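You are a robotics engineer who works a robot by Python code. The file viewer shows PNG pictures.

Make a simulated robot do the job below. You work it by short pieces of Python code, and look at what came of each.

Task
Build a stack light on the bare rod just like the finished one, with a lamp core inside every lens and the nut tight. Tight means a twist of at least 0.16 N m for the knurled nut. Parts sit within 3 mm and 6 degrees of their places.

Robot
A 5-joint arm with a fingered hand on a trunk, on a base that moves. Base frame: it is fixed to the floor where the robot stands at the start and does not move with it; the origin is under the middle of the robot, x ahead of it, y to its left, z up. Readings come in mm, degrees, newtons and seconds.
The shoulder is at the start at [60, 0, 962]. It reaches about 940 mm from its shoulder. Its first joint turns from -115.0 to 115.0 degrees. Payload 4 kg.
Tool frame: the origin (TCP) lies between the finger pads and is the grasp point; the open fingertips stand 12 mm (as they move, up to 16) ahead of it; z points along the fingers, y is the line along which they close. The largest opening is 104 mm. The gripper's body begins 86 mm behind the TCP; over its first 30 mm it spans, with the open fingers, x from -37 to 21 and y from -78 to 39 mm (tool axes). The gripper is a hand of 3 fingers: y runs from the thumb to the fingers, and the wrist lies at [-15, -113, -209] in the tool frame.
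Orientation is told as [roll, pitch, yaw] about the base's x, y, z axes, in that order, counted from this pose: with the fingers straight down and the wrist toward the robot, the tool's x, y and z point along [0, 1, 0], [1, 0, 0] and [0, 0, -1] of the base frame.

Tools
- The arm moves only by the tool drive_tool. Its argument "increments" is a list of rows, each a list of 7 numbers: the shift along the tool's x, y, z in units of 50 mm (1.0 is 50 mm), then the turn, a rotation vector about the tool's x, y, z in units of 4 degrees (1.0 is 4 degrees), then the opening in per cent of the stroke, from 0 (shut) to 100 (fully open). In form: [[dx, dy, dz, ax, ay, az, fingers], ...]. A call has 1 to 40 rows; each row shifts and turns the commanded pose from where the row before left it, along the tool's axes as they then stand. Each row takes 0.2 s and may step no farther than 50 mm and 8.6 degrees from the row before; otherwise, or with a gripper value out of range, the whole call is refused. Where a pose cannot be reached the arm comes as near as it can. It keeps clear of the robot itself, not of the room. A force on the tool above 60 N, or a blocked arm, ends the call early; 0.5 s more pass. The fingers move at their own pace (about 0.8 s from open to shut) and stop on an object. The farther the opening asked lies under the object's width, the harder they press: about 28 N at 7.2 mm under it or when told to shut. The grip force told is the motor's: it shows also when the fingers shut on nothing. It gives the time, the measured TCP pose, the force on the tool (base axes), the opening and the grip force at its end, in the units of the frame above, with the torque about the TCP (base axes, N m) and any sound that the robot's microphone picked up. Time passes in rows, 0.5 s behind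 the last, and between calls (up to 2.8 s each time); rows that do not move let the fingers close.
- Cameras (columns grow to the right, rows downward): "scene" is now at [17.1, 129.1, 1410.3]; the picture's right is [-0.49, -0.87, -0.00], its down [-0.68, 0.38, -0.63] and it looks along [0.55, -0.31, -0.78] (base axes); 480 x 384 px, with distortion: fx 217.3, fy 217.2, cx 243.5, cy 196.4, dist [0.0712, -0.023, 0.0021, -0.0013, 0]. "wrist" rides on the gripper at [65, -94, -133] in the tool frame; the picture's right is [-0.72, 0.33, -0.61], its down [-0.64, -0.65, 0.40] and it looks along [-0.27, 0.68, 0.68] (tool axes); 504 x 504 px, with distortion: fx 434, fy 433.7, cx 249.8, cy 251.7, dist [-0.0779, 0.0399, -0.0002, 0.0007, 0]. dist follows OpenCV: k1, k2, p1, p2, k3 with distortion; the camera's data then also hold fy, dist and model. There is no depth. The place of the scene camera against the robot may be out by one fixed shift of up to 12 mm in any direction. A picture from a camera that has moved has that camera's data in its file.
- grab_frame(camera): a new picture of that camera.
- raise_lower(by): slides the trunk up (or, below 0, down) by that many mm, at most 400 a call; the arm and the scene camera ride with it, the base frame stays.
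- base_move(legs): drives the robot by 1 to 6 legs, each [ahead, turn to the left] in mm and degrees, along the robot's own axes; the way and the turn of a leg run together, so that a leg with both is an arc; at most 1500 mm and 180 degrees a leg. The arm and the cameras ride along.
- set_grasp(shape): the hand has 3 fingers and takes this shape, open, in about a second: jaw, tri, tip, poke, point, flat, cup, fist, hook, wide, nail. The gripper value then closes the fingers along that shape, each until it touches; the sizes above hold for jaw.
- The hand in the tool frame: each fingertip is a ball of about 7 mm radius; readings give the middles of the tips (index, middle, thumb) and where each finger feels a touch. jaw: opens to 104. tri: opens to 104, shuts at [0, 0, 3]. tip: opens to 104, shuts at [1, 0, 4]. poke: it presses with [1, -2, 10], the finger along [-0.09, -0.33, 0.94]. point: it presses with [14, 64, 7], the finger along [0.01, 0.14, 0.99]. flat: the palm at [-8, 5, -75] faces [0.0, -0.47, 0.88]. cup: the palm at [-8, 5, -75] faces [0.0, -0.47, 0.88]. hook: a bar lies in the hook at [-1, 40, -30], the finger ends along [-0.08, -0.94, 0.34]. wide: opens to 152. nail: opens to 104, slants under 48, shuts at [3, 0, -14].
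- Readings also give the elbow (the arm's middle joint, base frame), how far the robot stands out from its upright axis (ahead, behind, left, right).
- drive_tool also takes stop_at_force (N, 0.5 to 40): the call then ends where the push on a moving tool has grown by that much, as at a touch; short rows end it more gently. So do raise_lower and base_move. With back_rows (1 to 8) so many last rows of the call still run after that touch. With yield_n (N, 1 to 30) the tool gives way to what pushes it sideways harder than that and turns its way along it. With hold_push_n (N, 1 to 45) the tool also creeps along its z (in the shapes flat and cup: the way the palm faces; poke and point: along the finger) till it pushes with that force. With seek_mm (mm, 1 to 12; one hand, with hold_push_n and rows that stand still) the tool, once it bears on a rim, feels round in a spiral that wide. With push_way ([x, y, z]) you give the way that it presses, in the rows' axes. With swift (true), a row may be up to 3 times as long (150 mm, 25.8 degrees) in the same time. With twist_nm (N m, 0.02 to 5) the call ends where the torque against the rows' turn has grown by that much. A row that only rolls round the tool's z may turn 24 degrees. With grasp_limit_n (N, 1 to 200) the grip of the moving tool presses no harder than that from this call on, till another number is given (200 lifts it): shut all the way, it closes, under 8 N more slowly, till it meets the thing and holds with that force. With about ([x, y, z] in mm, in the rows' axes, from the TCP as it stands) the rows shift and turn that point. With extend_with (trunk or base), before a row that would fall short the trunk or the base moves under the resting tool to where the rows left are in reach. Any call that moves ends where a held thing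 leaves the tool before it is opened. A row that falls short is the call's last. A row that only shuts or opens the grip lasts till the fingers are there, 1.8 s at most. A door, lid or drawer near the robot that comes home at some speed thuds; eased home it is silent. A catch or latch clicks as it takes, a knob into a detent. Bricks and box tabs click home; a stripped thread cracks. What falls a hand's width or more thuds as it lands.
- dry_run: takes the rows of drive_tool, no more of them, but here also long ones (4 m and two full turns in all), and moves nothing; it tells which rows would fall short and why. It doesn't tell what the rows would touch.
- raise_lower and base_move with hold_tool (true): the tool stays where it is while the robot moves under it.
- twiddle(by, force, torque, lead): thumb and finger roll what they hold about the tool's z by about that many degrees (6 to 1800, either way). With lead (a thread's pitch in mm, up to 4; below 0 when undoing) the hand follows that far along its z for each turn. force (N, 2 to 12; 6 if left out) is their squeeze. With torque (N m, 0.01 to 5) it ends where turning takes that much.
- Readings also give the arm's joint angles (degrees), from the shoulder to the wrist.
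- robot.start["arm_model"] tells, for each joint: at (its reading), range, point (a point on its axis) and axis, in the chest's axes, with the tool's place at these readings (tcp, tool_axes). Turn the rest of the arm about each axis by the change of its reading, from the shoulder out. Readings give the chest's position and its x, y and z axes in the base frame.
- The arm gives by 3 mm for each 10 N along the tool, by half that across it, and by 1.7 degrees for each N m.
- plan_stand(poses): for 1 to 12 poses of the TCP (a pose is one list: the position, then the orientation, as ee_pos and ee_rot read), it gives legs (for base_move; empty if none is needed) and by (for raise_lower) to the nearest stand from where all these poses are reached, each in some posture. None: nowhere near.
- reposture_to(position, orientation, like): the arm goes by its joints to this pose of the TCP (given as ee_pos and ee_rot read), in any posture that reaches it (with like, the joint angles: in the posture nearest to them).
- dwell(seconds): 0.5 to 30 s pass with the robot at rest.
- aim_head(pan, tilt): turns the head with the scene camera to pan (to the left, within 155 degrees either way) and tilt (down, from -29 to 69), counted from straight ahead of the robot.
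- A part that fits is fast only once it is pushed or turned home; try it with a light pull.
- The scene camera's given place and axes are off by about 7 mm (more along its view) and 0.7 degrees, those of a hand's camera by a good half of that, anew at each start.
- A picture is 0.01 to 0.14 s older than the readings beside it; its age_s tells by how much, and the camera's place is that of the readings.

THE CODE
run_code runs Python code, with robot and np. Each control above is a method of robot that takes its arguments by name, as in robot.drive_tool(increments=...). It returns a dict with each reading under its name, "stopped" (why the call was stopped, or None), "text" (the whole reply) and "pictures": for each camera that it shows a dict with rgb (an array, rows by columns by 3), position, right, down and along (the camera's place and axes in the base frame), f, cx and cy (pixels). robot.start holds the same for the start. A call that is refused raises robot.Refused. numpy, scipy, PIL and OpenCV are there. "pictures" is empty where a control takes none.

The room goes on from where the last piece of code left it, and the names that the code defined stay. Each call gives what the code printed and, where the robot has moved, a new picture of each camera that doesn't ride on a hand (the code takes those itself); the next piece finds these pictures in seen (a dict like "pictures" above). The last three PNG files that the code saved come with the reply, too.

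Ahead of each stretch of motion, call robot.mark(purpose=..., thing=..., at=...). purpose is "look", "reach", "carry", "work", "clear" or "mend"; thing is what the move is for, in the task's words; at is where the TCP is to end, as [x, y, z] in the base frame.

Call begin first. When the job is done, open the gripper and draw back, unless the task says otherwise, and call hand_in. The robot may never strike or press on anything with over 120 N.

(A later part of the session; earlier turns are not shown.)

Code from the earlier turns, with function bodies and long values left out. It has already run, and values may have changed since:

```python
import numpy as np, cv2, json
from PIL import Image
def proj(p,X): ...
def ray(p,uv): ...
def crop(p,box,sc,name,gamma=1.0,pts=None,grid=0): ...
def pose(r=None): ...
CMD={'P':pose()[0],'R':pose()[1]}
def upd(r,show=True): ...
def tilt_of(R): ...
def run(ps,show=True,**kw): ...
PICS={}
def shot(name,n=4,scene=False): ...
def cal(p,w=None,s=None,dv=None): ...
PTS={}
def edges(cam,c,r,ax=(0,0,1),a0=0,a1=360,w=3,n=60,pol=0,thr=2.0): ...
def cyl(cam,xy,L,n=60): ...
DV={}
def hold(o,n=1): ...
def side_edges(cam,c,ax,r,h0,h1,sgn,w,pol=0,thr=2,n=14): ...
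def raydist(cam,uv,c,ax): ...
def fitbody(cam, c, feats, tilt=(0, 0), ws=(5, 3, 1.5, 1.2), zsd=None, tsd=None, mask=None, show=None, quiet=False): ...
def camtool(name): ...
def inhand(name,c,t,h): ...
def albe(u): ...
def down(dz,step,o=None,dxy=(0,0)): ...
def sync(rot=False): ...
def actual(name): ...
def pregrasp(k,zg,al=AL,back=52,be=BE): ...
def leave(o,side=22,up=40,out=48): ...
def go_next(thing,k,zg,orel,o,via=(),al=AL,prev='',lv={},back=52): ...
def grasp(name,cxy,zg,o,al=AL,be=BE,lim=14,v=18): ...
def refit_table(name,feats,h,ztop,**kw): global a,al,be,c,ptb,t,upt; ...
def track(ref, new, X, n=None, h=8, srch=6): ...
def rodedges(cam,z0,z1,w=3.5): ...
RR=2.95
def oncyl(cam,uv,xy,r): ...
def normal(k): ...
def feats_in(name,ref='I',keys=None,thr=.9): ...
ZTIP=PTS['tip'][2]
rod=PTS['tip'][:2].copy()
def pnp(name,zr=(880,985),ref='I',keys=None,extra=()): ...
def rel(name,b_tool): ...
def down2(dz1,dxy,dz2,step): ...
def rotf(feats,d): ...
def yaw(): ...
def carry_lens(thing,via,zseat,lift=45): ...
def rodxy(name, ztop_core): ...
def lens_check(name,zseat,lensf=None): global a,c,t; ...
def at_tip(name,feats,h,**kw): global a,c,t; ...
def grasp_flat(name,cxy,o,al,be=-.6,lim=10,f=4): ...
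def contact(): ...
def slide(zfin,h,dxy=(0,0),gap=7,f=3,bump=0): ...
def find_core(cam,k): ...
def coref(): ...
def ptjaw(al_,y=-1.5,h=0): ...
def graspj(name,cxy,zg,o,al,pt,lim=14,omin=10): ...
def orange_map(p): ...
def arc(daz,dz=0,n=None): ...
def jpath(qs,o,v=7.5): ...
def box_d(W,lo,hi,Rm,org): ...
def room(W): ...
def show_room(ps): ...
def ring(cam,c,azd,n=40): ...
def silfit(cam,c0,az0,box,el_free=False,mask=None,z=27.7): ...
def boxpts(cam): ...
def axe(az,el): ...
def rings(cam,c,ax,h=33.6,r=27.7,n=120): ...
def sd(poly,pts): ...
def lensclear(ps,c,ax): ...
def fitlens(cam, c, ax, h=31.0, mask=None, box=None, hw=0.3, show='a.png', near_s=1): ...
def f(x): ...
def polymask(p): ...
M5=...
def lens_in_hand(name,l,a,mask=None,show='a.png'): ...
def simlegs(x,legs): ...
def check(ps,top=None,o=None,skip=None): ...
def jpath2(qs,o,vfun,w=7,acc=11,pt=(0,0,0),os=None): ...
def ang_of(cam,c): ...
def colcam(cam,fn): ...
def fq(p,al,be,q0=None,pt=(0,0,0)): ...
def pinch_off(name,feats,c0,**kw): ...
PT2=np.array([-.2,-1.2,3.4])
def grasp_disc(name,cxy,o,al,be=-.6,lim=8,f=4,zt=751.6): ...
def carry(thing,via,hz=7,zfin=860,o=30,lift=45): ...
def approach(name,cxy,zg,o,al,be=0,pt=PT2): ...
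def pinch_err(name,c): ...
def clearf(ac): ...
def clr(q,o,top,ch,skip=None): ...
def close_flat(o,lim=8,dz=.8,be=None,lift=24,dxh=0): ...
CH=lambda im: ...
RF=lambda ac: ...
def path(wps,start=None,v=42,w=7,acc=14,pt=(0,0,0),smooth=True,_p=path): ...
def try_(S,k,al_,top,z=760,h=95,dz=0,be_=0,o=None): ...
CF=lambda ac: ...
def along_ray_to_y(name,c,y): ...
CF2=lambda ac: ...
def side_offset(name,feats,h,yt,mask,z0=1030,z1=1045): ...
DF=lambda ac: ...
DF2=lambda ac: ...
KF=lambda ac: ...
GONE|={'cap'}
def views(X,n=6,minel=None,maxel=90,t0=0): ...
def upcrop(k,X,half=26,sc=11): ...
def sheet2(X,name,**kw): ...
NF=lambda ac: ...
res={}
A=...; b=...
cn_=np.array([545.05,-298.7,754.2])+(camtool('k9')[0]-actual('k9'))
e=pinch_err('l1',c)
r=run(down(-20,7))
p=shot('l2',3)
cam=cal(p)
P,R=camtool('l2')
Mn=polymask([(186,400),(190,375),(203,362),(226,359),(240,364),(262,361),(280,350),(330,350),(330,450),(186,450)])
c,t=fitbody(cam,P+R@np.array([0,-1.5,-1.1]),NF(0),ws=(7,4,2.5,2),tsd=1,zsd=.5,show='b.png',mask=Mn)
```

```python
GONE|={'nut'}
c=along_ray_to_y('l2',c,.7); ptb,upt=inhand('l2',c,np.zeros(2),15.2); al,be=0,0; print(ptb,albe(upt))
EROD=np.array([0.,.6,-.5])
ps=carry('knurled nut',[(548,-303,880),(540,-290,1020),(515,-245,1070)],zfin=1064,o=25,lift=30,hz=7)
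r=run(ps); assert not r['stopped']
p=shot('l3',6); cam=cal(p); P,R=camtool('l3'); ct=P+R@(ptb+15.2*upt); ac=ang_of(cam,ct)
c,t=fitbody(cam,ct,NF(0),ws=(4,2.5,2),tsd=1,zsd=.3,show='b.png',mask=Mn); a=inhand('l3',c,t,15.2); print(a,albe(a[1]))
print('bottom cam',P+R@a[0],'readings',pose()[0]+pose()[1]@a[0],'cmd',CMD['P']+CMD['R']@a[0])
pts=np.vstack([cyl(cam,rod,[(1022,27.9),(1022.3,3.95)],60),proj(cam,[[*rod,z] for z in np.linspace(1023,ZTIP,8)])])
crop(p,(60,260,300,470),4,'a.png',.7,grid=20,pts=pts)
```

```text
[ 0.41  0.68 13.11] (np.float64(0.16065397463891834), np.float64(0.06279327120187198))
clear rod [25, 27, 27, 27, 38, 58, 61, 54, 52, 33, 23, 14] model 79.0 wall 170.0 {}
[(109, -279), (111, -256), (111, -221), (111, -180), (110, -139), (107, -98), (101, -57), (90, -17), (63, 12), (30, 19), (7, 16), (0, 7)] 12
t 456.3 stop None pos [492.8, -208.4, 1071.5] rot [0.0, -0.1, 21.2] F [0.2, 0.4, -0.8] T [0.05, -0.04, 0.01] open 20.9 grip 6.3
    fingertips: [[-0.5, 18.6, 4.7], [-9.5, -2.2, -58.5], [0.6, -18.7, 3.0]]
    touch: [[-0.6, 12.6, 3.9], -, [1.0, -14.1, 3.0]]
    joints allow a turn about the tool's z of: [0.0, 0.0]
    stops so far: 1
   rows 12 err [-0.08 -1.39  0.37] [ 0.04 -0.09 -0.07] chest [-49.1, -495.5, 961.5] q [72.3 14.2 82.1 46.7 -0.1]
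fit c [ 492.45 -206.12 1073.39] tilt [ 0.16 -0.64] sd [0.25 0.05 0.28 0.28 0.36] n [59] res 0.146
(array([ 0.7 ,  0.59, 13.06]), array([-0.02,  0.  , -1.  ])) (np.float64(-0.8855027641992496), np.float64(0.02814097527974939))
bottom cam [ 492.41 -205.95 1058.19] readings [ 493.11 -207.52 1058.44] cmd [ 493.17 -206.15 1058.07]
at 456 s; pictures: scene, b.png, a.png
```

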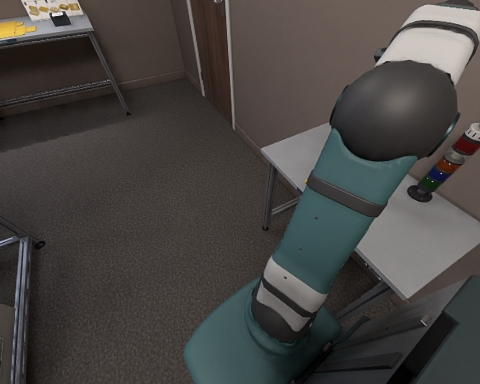

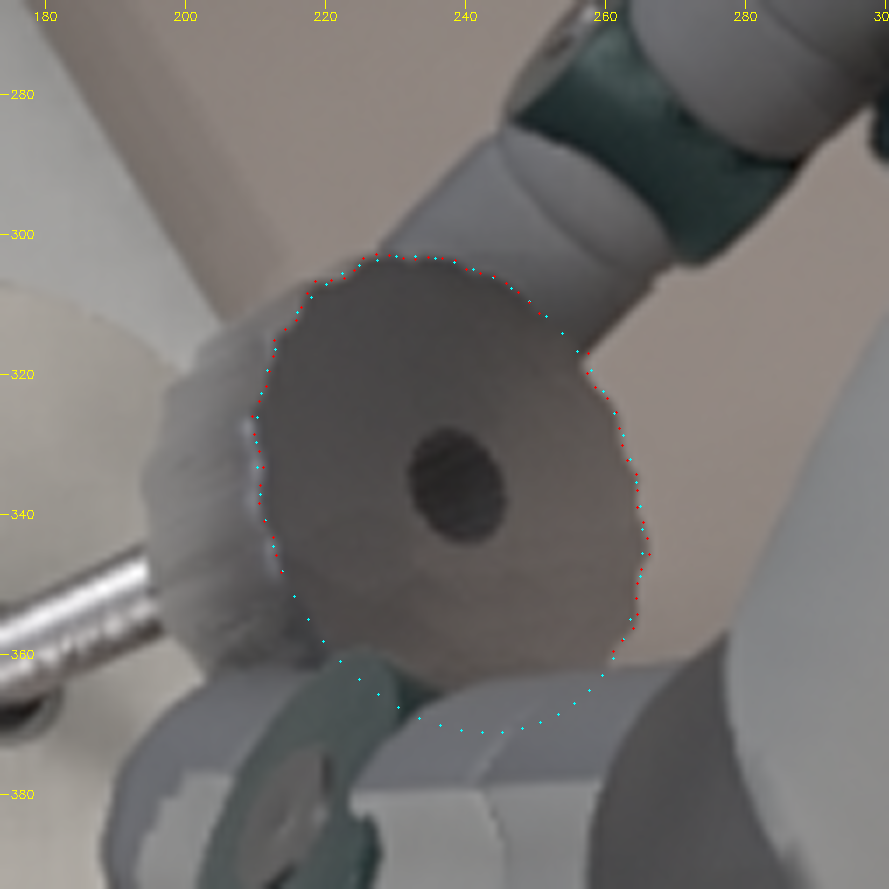

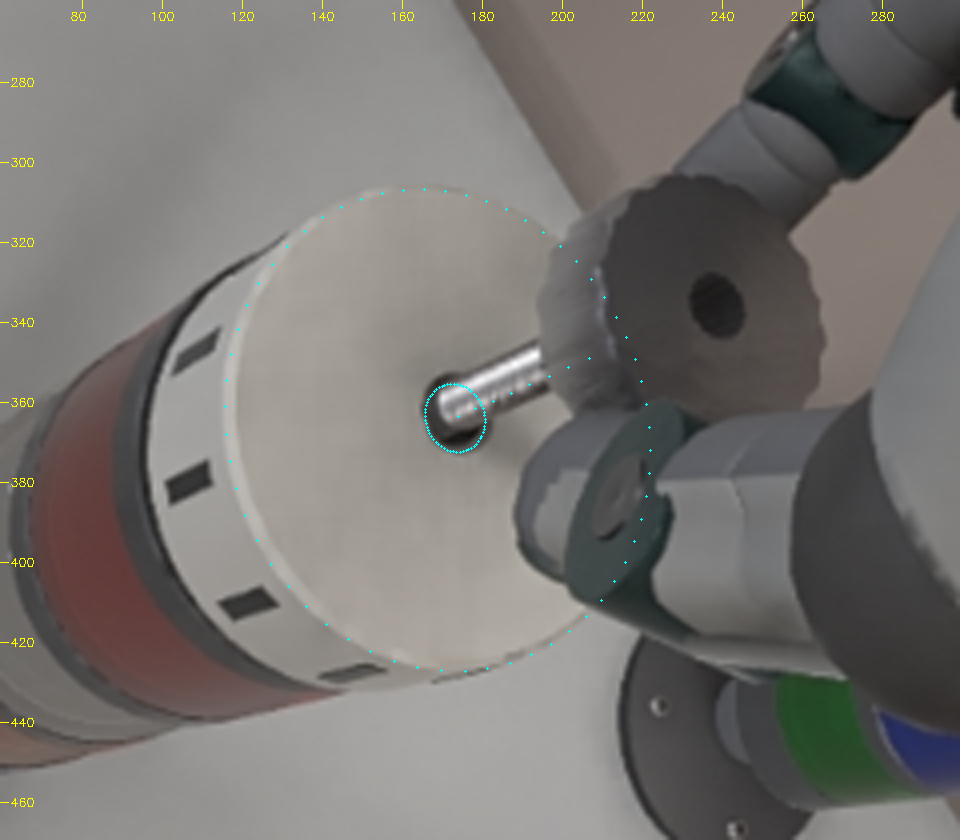

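```python
Mc=polymask([(190,335),(197,315),(215,300),(300,300),(300,450),(205,420),(185,395),(190,370)])
for zsd in(None,.3):
    ck,tk=fitbody(cam,np.r_[rod,1021.9+(P-actual('l3'))[2]],[('c',0,27.9,ac+170,ac+262,-1),('c',0,27.9,ac-70,ac+110,-1)],ws=(2.5,1.5,1.2),tsd=.1,zsd=zsd,show='b.png',mask=Mc)
b=P+R@a[0]; v=(b-cam['position'])[:2]; v/=np.linalg.norm(v); l=np.array([-v[1],v[0]])
E=[side_edges(cam,np.r_[rod+.7*l,0],np.array([0,0,1.]),RR,1030,1038,sg,2.5,1,3,n=16) for sg in(1,-1)]
print([(raydist(cam,e_,b,np.array([0,0,1.]))).round(2) for e_ in E])
print('v',v,'l',l,'cap-nut depth',(ck-b)[:2]@v,'lateral',(ck-b)[:2]@l)
Image.fromarray(upcrop('l3',np.r_[b[:2],1040.],half=20,sc=20)).save('a.png')
```

```text
fit c [ 493.58 -205.51 1021.14] tilt [0.08 0.01] sd [0.1  0.03 0.2  0.09 0.1 ] n [21, 73] res 0.069
fit c [ 493.44 -205.51 1021.43] tilt [0.13 0.07] sd [0.08 0.03 0.16 0.09 0.09] n [20, 72] res 0.066
[array([-1.26, -1.25, -1.23, -1.27, -1.29, -1.32, -1.33, -1.29, -1.29, -1.32, -1.32, -1.25, -1.25, -1.27, -1.22, -1.24]), array([4.62, 4.6 , 4.63, 4.63, 4.58])]
v [ 0.97 -0.23] l [0.23 0.97] cap-nut depth 0.9031646547536453 lateral 0.6649679315036003
at 456 s; pictures: b.png, a.png
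```

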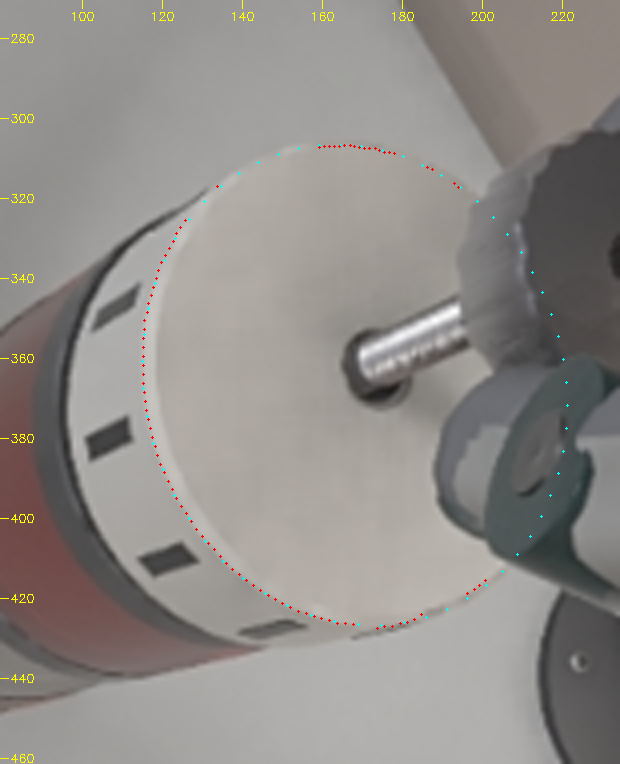

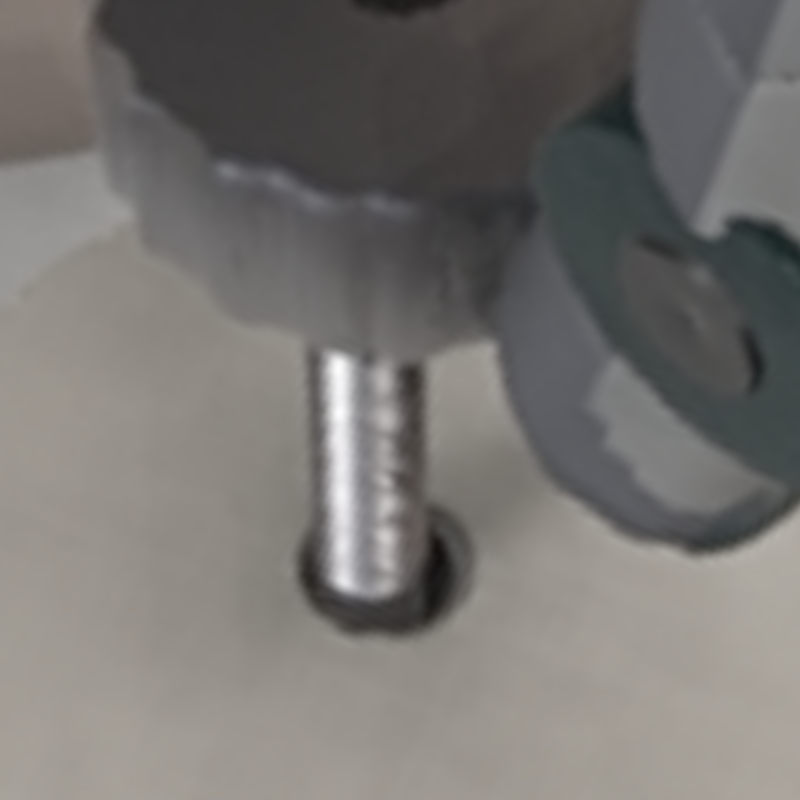

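```python
ptb,upt=a
robot.mark(purpose='carry',thing='knurled nut',at=[*map(float,rod),1061.])
r=run(down2(4,1.65*l+.7*v,16,1.6),stop_at_force=3)
if r['stopped']: sync()
def nutcheck(name,zc=None,show='a.png'):
    p=shot(name,4); cam=cal(p); P,R=camtool(name); ct=P+R@(ptb+15.2*upt)
    if zc is not None: ct[2]=zc
    c,t=fitbody(cam,ct,NF(0),ws=(5,2.5,2),tsd=1.5,zsd=.5,show='b.png',mask=Mn); a=inhand(name,c,t,15.2); print('in hand',a[0],np.round(albe(a[1]),1))
    ck,tk=fitbody(cam,np.r_[rod,1021.5],[('c',0,27.9,ac+170,ac+262,-1),('c',0,27.9,ac-70,ac+110,-1)],ws=(5,2.5,1.5,1.2),tsd=.1,zsd=1,mask=Mc)
    print('nut top over cap rim',(c-ck).round(2))
    Image.fromarray(upcrop(name,np.r_[c[:2],c[2]-14],half=24,sc=18)).save(show); return c,t,ck
c,t,ck=nutcheck('l4')
```

```text
t 458.3 stop stopped in row 8: the force on the tool changed by as much as was asked; the commanded pose now lies on the row's line, as far along as the tool got pos [493.9, -207.4, 1062.2] rot [0.1, 0.0, 21.3] F [-0.2, -0.6, -1.8] T [0.01, 0.04, -0.02] open 21.2 grip 6.3
    fingertips: [[-0.5, 18.6, 4.7], [-9.5, -2.2, -58.5], [0.1, -20.2, 2.9]]
    touch: [[-0.1, 13.1, 4.0], -, [0.2, -14.1, 2.7]]
    joints allow a turn about the tool's z of: [0.0, 0.0]
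    stops so far: 1
    stopped in row 8: the force on the tool changed by as much as was asked; the commanded pose now lies on the row's line, as far along as the tool got
   rows 12 err [-0.03 -1.84 11.07] [ 0.09  0.04 -0.06] chest [-49.1, -495.6, 961.5] q [72.2 14.6 83.  45.4  0. ]
fit c [ 493.3  -205.53 1064.31] tilt [0.63 0.11] sd [0.39 0.07 0.44 0.32 0.43] n [60] res 0.159
in hand [ 0.52 -0.32 12.38] [-0.1  0.7]
fit c [ 493.89 -206.97 1020.92] tilt [0.11 0.03] sd [0.11 0.04 0.22 0.1  0.1 ] n [13, 67] res 0.065
nut top over cap rim [-0.59  1.44 43.38]
at 458 s; pictures: scene, b.png, a.png
```

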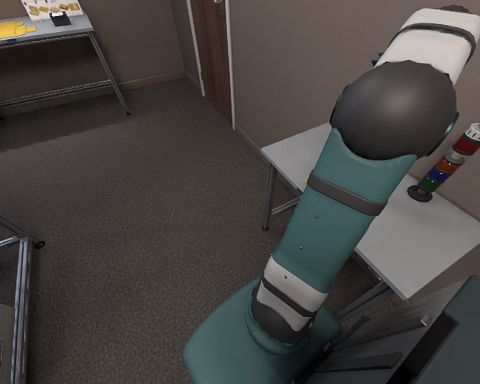

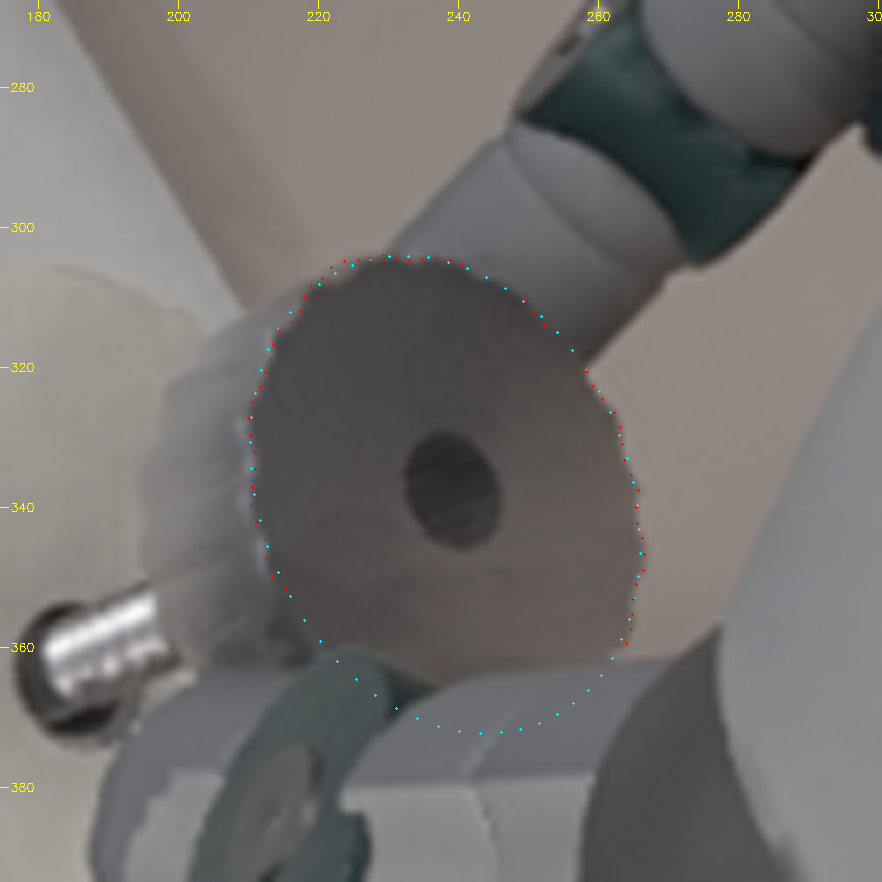

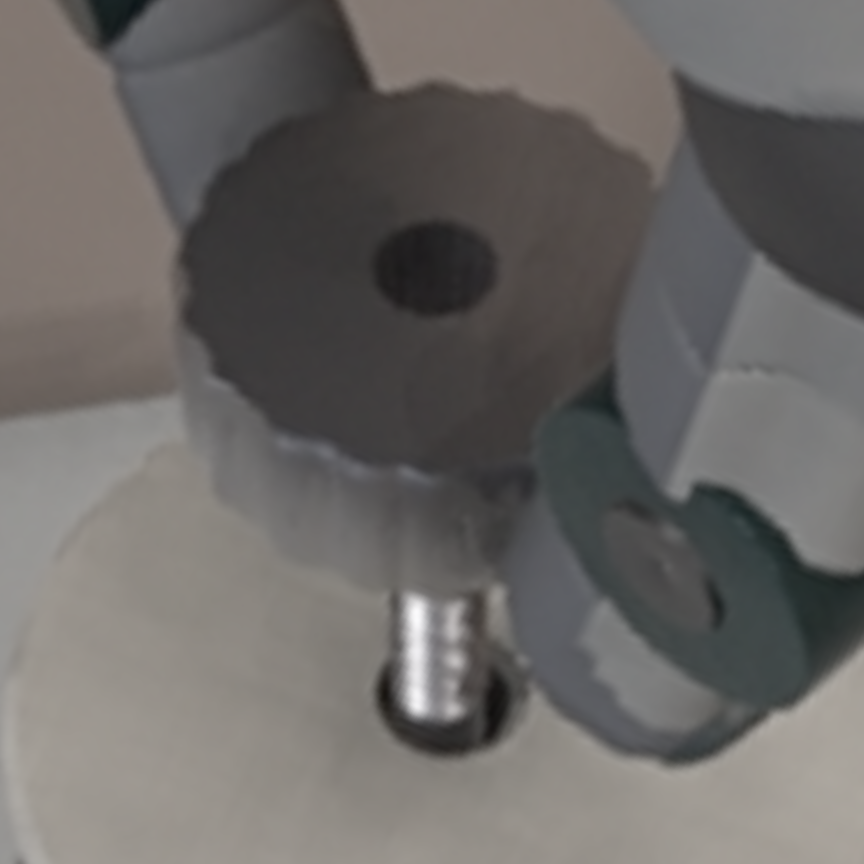

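```python
r=robot.dwell(seconds=.8); upd(r); print(r['text'])
```

```text
t 459.1 stop None pos [493.9, -207.4, 1062.3] rot [0.1, 0.0, 21.3] F [-1.1, -0.2, -0.7] T [-0.04, 0.02, 0.0] open 21.2 grip 5.9
    mean force: [-0.93, -0.16, -1.0]
    fingertips: [[-0.5, 18.6, 4.7], [-9.5, -2.2, -58.5], [0.1, -20.2, 2.9]]
    touch: [[0.0, 12.7, 3.6], -, [-0.1, -14.1, 3.0]]
    stops so far: 1
t: 459.1
ee_pos: [493.9, -207.4, 1062.3]
ee_rot: [0.1, 0.0, 21.3]
force: [-1.1, -0.2, -0.7]
mean force: [-0.93, -0.16, -1.0]
torque: [-0.04, 0.02, 0.0]
opening: 21.2
finger_force: 5.9
shape: tip
fingertips: [[-0.5, 18.6, 4.7], [-9.5, -2.2, -58.5], [0.1, -20.2, 2.9]]
touch: [[0.0, 12.7, 3.6], -, [-0.1, -14.1, 3.0]]
joint angles: [72.2, 14.6, 0.0, 83.0, 0.0, 45.4, 0.0]
elbow: [60.1, -392.3, 1280.4]
trunk travel left (down, up): [-475.0, 515.0]
robot x, y, heading: [-46.7, -494.2, 93.3]
stands out: [301.0, 286.0, 326.0, 605.0]
chest position: [-49.1, -495.5, 961.5]
chest axes: [[-0.0602, 0.9982, 0.0], [-0.9982, -0.0602, 0.0], [0.0, 0.0, 1.0]]
head pan, tilt: [-35.9, 51.1]
stops so far: 1
at 459 s; pictures: scene
```

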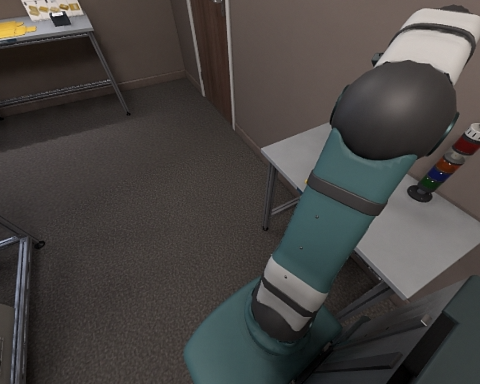

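```python
robot.mark(purpose='work',thing='knurled nut',at=[*map(float,rod),1036.])
z_before=(c-ck)[2]
r=robot.twiddle(by=360,force=6,torque=.1,lead=1); upd(r,False); print(r['text'])
p=shot('l5',4); Image.fromarray(upcrop('l5',np.r_[rod,1050.],half=28,sc=16)).save('a.png')
```

```text
t: 514.2
ee_pos: [492.8, -203.7, 1061.0]
ee_rot: [-1.4, 0.0, 23.5]
force: [-0.5, -0.3, 0.1]
torque: [0.01, -0.01, 0.01]
opening: 42.3
finger_force: 0.0
shape: tip
fingertips: [[-0.3, 29.0, 4.4], [-8.7, -3.6, -46.8], [0.8, -30.2, 3.2]]
joint angles: [71.8, 14.6, 0.0, 83.1, 0.0, 45.2, -2.3]
elbow: [59.7, -389.7, 1282.8]
trunk travel left (down, up): [-475.0, 515.0]
robot x, y, heading: [-46.7, -494.2, 93.3]
stands out: [302.0, 286.0, 326.0, 607.0]
chest position: [-49.2, -495.6, 961.5]
chest axes: [[-0.0602, 0.9982, 0.0001], [-0.9982, -0.0602, 0.0], [0.0, -0.0001, 1.0]]
head pan, tilt: [-35.9, 51.1]
stops so far: 1
fingers rolled: 355.0
strokes: 11
stopped: it turns too hard, or the strokes slip, at about 0.01 N m
at 514 s; pictures: scene, a.png
```

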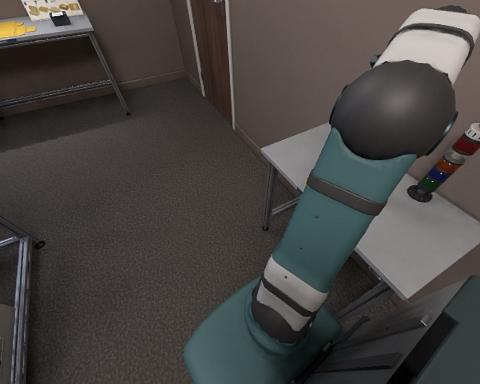

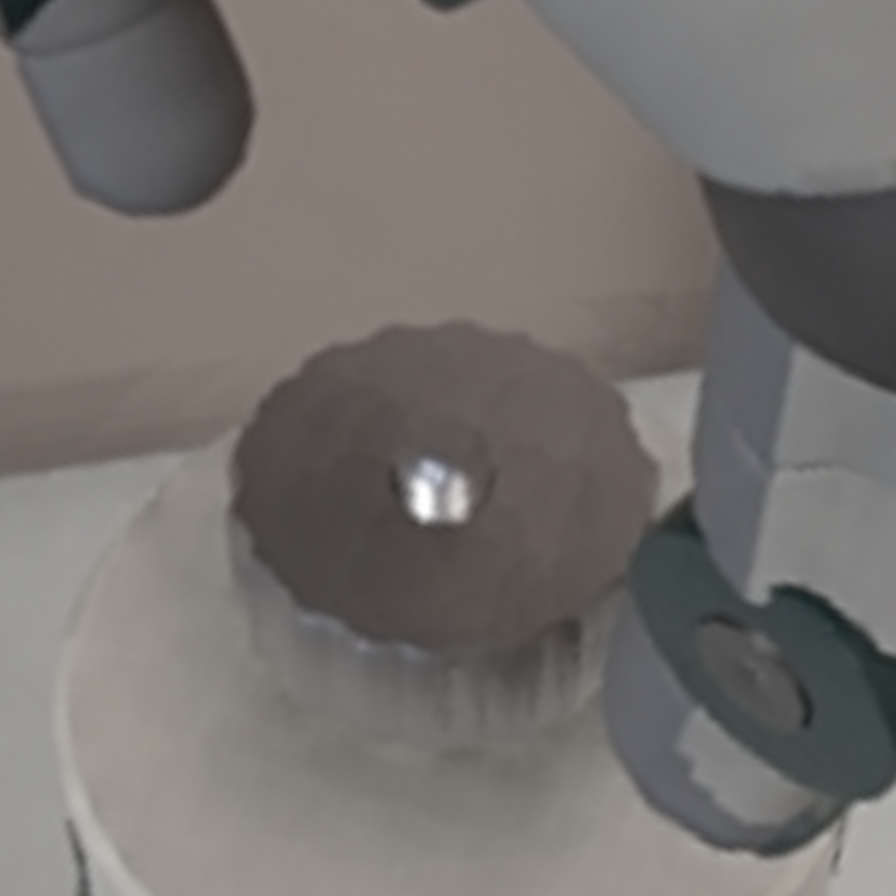

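```python
CMD['P'],CMD['R']=pose(); CMD['o']=40; print(sync(True),tilt_of(CMD['R']))
cam=cal(PICS['l5']); P,R=camtool('l5'); ac=ang_of(cam,np.r_[rod,1040])
Mn2=polymask([(176,420),(180,395),(200,380),(222,380),(262,372),(280,350),(330,350),(330,470),(176,470)])
c,t=fitbody(cam,np.r_[rod,1046.5],NF(0),ws=(5,2.5,2),tsd=1.5,show='b.png',mask=Mn2)
ck,tk=fitbody(cam,np.r_[rod,1021.5],[('c',0,27.9,ac+200,ac+262,-1),('c',0,27.9,ac-70,ac+30,-1)],ws=(5,2.5,1.5,1.2),tsd=.1,zsd=1,mask=Mn2,show='a.png')
print(c-ck)
o_=cam['position']; d=c-o_; k=((ck-o_)[:2]@d[:2])/(d[:2]@d[:2]); print('on the axis',o_+k*d-ck)
crop(PICS['l5'],(60,260,300,470),4,'c.png',.7,grid=20)
```

```text
[-0.08  0.06  0.65] (np.float64(-1.5763468880256246), np.float64(-0.004818393245734381))
fit c [ 489.44 -204.89 1051.9 ] tilt [ 1.97 -3.19] sd [0.55 0.09 0.69 0.41 0.46] n [63] res 0.19
fit c [ 495.16 -206.68 1020.72] tilt [0.07 0.04] sd [0.2  0.03 0.34 0.1  0.1 ] n [18, 64] res 0.066
[-5.72  1.8  31.19]
on the axis [ 0.09  0.39 23.64]
at 514 s; pictures: scene, b.png, a.png, c.png
```

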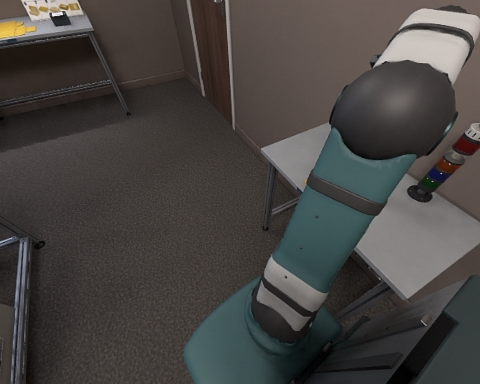

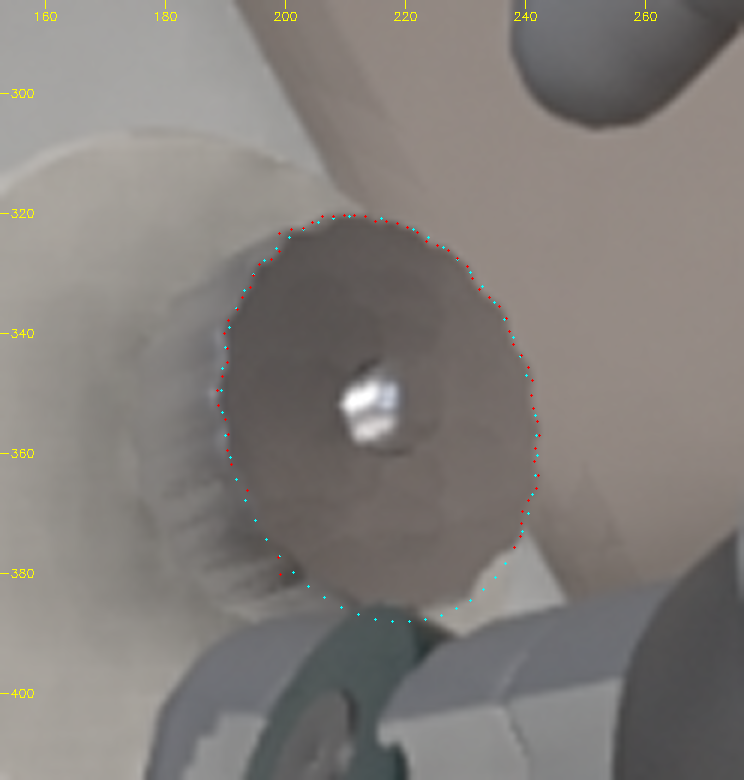

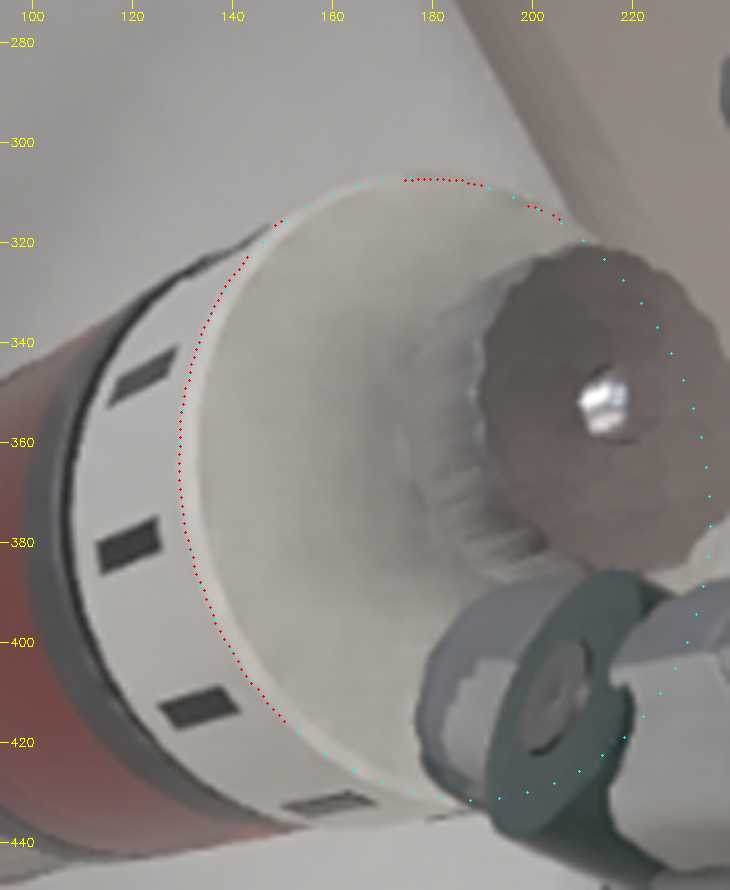

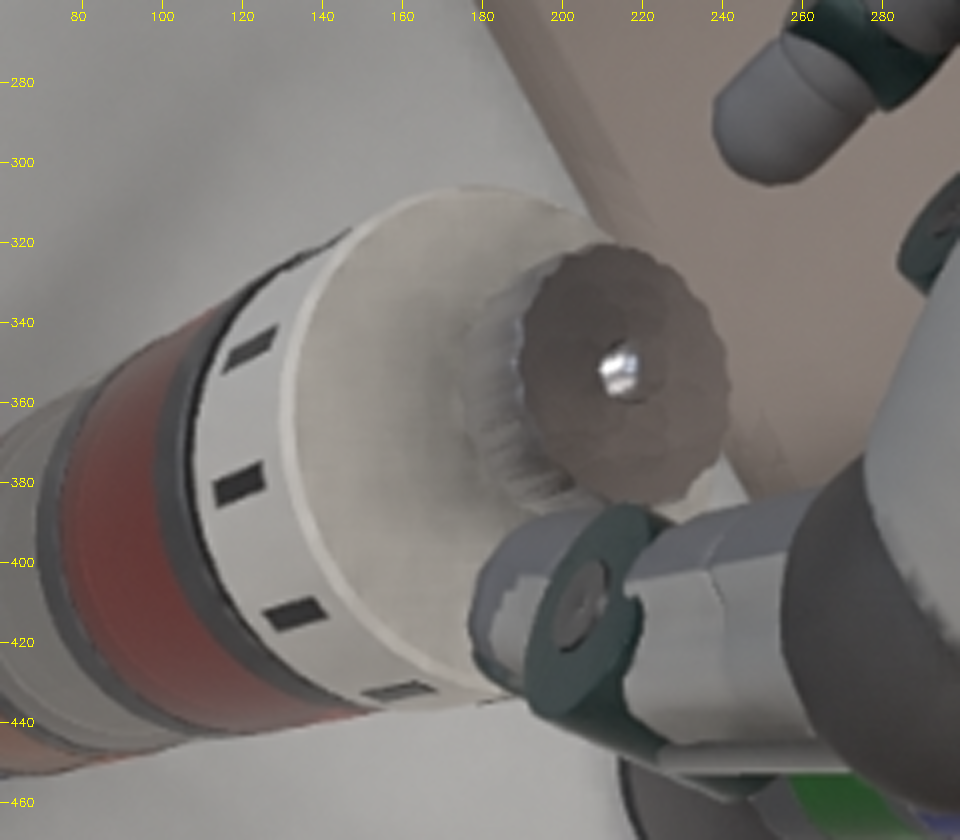

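```python
e=camtool('l5')[0]-CMD['P']; print(e, pose()[0]-CMD['P'])
PTN=np.array([.3,-.5,3.5])
tgt=np.array([494.6,-205.9])-e[:2]
r=run(path([(*tgt,1041.3,0,0,40,10)],pt=PTN,acc=8),stop_at_force=4); assert not r['stopped']
def nut2(name,z0,mask):
    p=shot(name,4); cam=cal(p); P,R=camtool(name); ac=ang_of(cam,np.r_[rod,1040])
    ck,tk=fitbody(cam,np.r_[(P+R@PTN)[:2],1021.3],[('c',0,27.9,ac+200,ac+262,-1),('c',0,27.9,ac-70,ac+20,-1)],ws=(6,3,1.5,1.2),tsd=.1,zsd=.7,mask=mask)
    c,t=fitbody(cam,np.r_[ck[:2]+[0,.7],z0],NF(0),ws=(6,3,2),tsd=.5,zsd=1,show='b.png',mask=mask)
    o_=cam['position']; d=c-o_; k=((ck-o_)[:2]@d[:2])/(d[:2]@d[:2]); cx=o_+k*d; print('nut top over cap rim (on the axis)',(cx-ck).round(2),'in tool',(R.T@(cx-P)).round(1))
    Image.fromarray(upcrop(name,np.r_[cx[:2],cx[2]-10],half=26,sc=17)).save('a.png'); return cx,ck
cx,ck=nut2('l6',1045.5,Mn2)
```

```text
[ 0.73  0.16 -0.4 ] [ 0.08 -0.06 -0.65]
t 515.2 stop None pos [493.3, -207.5, 1044.3] rot [-0.2, 0.0, 21.5] F [0.2, -0.2, -0.2] T [0.0, 0.02, 0.02] open 42.0 grip 0.1
    fingertips: [[-0.5, 27.4, 3.8], [-8.7, -3.6, -46.8], [-0.5, -28.6, 2.9]]
    joints allow a turn about the tool's z of: [0.0, 0.0]
    stops so far: 1
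   rows 3 err [-1.15 -1.34 -0.5 ] [-0.19 -0.07  0.2 ] chest [-49.1, -495.6, 961.5] q [72.2 14.9 85.4 42.8 -0.3]
fit c [ 493.38 -206.4  1021.37] tilt [ 0.04 -0.05] sd [0.19 0.03 0.31 0.1  0.1 ] n [25, 60] res 0.05
fit c [ 493.89 -205.65 1043.6 ] tilt [ 0.09 -0.53] sd [0.27 0.08 0.34 0.28 0.24] n [84] res 0.169
nut top over cap rim (on the axis) [ 0.2   0.83 22.62] in tool [ 0.6 -1.  -0.5]
at 515 s; pictures: scene, b.png, a.png
```

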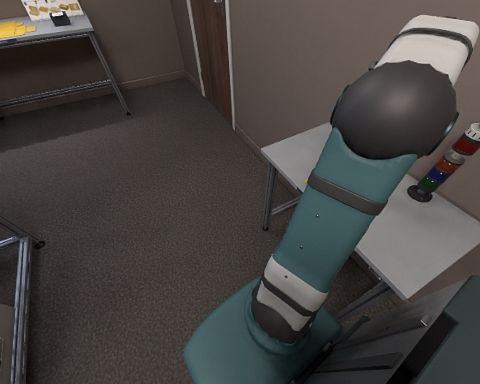

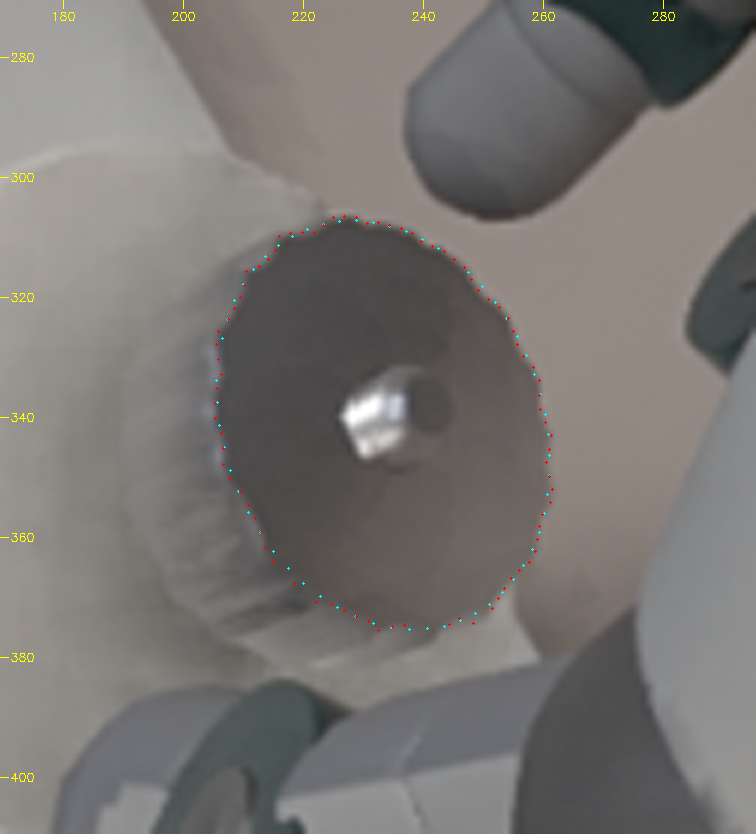

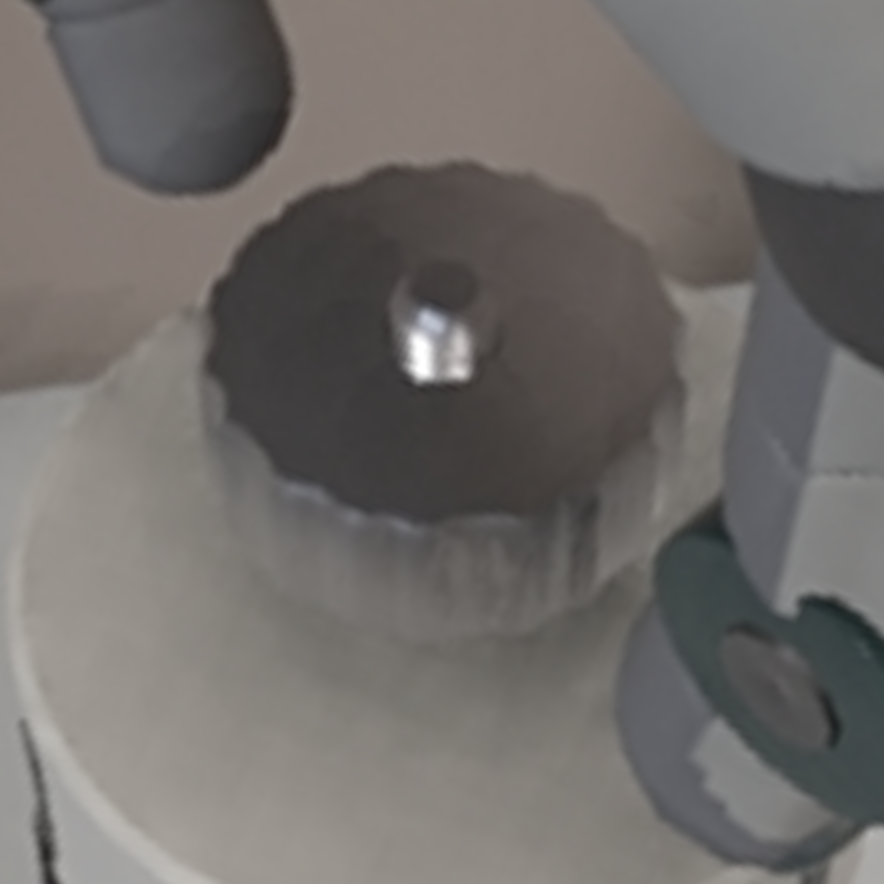

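```python
def ortho(k,xy,z0,z1,half=36,sc=7,dv=None):
    cm_=cal(PICS[k],dv=dv); v=np.r_[xy,0]-cm_['position']; v[2]=0; D=np.linalg.norm(v); v/=D; rt=np.cross(v,[0,0,1.])
    gx=np.arange(-half,half,1/sc); gz=np.arange(z1,z0,-1/sc); G=np.r_[xy,0]+gx[None,:,None]*rt+gz[:,None,None]*np.array([0,0,1.])
    U=proj(cm_,G.reshape(-1,3)).reshape(len(gz),len(gx),2).astype(np.float32)
    a=cv2.remap(cm_['rgb'].astype(np.float32),U[...,0],U[...,1],cv2.INTER_CUBIC); a=np.ascontiguousarray((np.clip(a/255,0,1)**.7*255).astype(np.uint8))
    for z in range(int(z0)//10*10+10,int(z1),10):
        y=int((z1-z)*sc); cv2.line(a,(0,y),(14,y),(255,255,0),1); cv2.putText(a,str(z),(16,y+4),0,.45,(255,255,0),1); cv2.line(a,(a.shape[1]-14,y),(a.shape[1],y),(255,255,0),1)
    cv2.putText(a,f"{k} z{cm_['position'][2]:.0f} D{D:.0f}",(70,16),0,.55,(0,255,255),1); return a
mxy=np.array([686.,-373.])
Image.fromarray(np.hstack([ortho(k,mxy,910,1065,dv=DV.get(k)) for k in('e9','f2','f6')])).save('a.png')
for k in('f6','h8','g6'):
    cm_=cal(PICS[k],dv=DV[k]); a_=ang_of(cm_,np.r_[mxy,0])
    c_,t_=fitbody(cm_,np.r_[mxy,1024],[('c',0,27.9,a_+110,a_+150,-1),('c',0,27.9,a_+210,a_+250,-1),('c',0,27.9,a_-70,a_+70,-1),('s',28,-16,-3,1,-1),('s',28,-16,-3,-1,-1)],ws=(4,2.5,1.5,1.2),tsd=.05,show='b.png')
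    o_=cm_['position']; d=c_-o_; kk=((mxy-o_[:2])@d[:2])/(d[:2]@d[:2]); print('on axis',o_+kk*d)
print(PTS['my'],PTS['ms1'],PTS['ms2'],PTS['ms3'],PTS['sl0'],PTS['tip'])
```

```text
fit c [ 685.63 -372.67 1026.07] tilt [-0.06  0.11] sd [0.19 0.23 0.17 0.04 0.04] n [26, 26, 87, 12, 0] res 0.115
on axis [ 685.95 -373.04 1025.8 ]
fit c [ 685.47 -372.54 1026.17] tilt [-0.16  0.11] sd [0.19 0.22 0.17 0.04 0.04] n [27, 25, 86, 11, 2] res 0.109
on axis [ 685.93 -373.06 1025.78]
fit c [ 685.26 -372.28 1026.37] tilt [-0.14  0.08] sd [0.19 0.22 0.17 0.04 0.04] n [26, 26, 85, 12, 1] res 0.086
on axis [ 685.92 -373.06 1025.78]
[ 686.35 -372.81 1056.72] [ 709.   -352.43  748.51] [ 664.99 -351.12  748.41] [ 662.98 -394.37  748.32] [ 687.24 -345.44 1014.91] [ 493.37 -205.78 1050.51]
at 515 s; pictures: a.png, b.png
```

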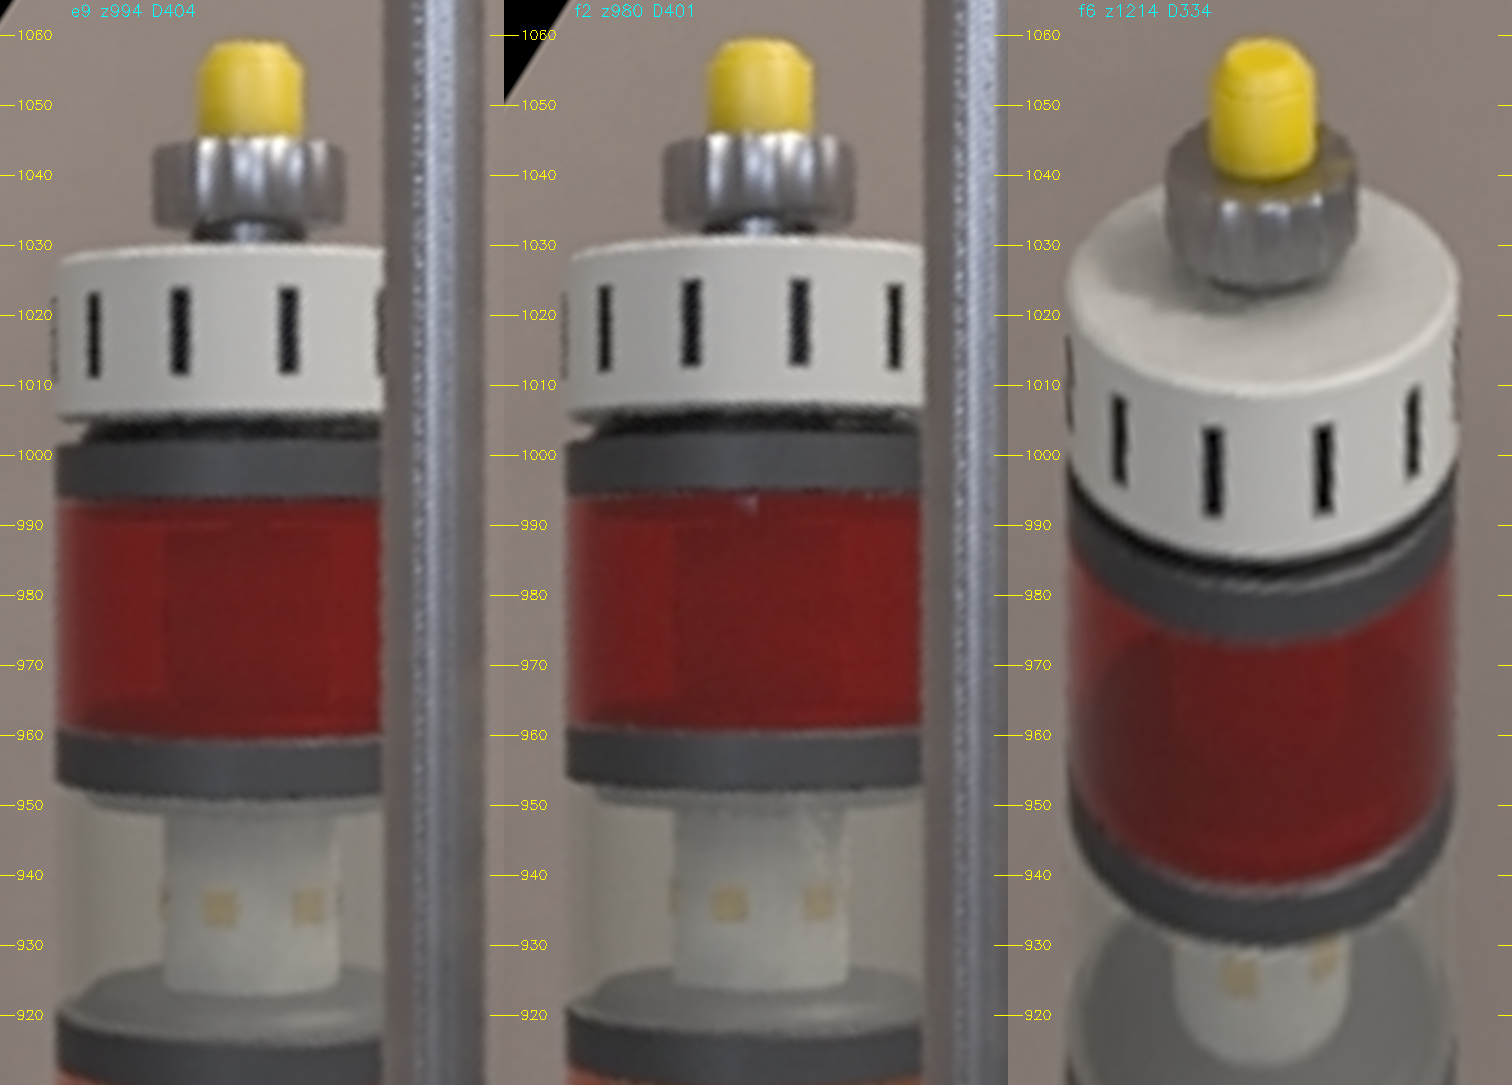

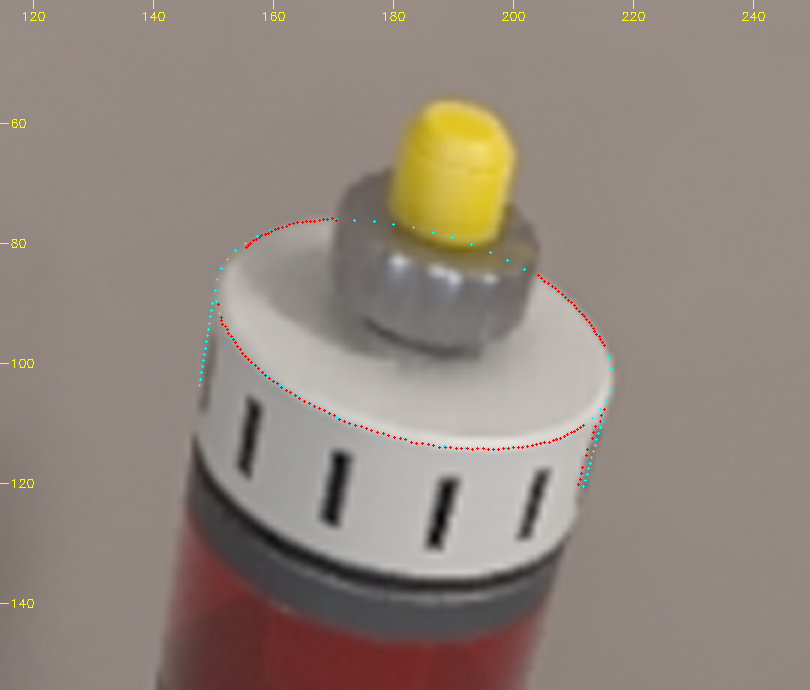

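```python
def discfit(k,xy,z,w=(4,2.5,1.5,1.2)):
    cm_=cal(PICS[k],dv=DV.get(k,np.r_[actual(k)-camtool(k)[0],0,0,0])); a_=ang_of(cm_,np.r_[xy,z]); out=[]
    for zz in(z,z-8):
        E=edges(cm_,np.r_[xy,zz],28,(0,0,1),a_-45,a_+45,w=3.0*200/np.linalg.norm(cm_['position']-np.r_[xy,z])+1,n=30,pol=0)
        if len(E)<8: out.append(np.nan); continue
        d=ray(cm_,E); o_=cm_['position']; A=(d[:,:2]**2).sum(1); B=((o_[:2]-xy)*d[:,:2]).sum(1); C=((o_[:2]-xy)**2).sum()-28**2
        s=(-B-np.sqrt(np.maximum(B*B-A*C,0)))/A; out.append(np.median(o_[2]+s*d[:,2]))
    return np.round(out,1)
Image.fromarray(np.hstack([ortho('g9',rod,770,930,sc=6),ortho('i7',rod,870,1030,sc=6),ortho('j6',rod,870,1030,sc=6),ortho('i8',rod,870,1030,sc=6)])).save('a.png')
Image.fromarray(np.hstack([ortho('i8',mxy,740,1010,sc=4),ortho('e9',mxy,790,1060,sc=4),ortho('f6',mxy,790,1060,sc=4,dv=DV['f6']),ortho('i2',mxy,740,1010,sc=4),ortho('c8',mxy,740,1010,sc=4)])).save('b.png')
```

```text
at 515 s; pictures: a.png, b.png
```

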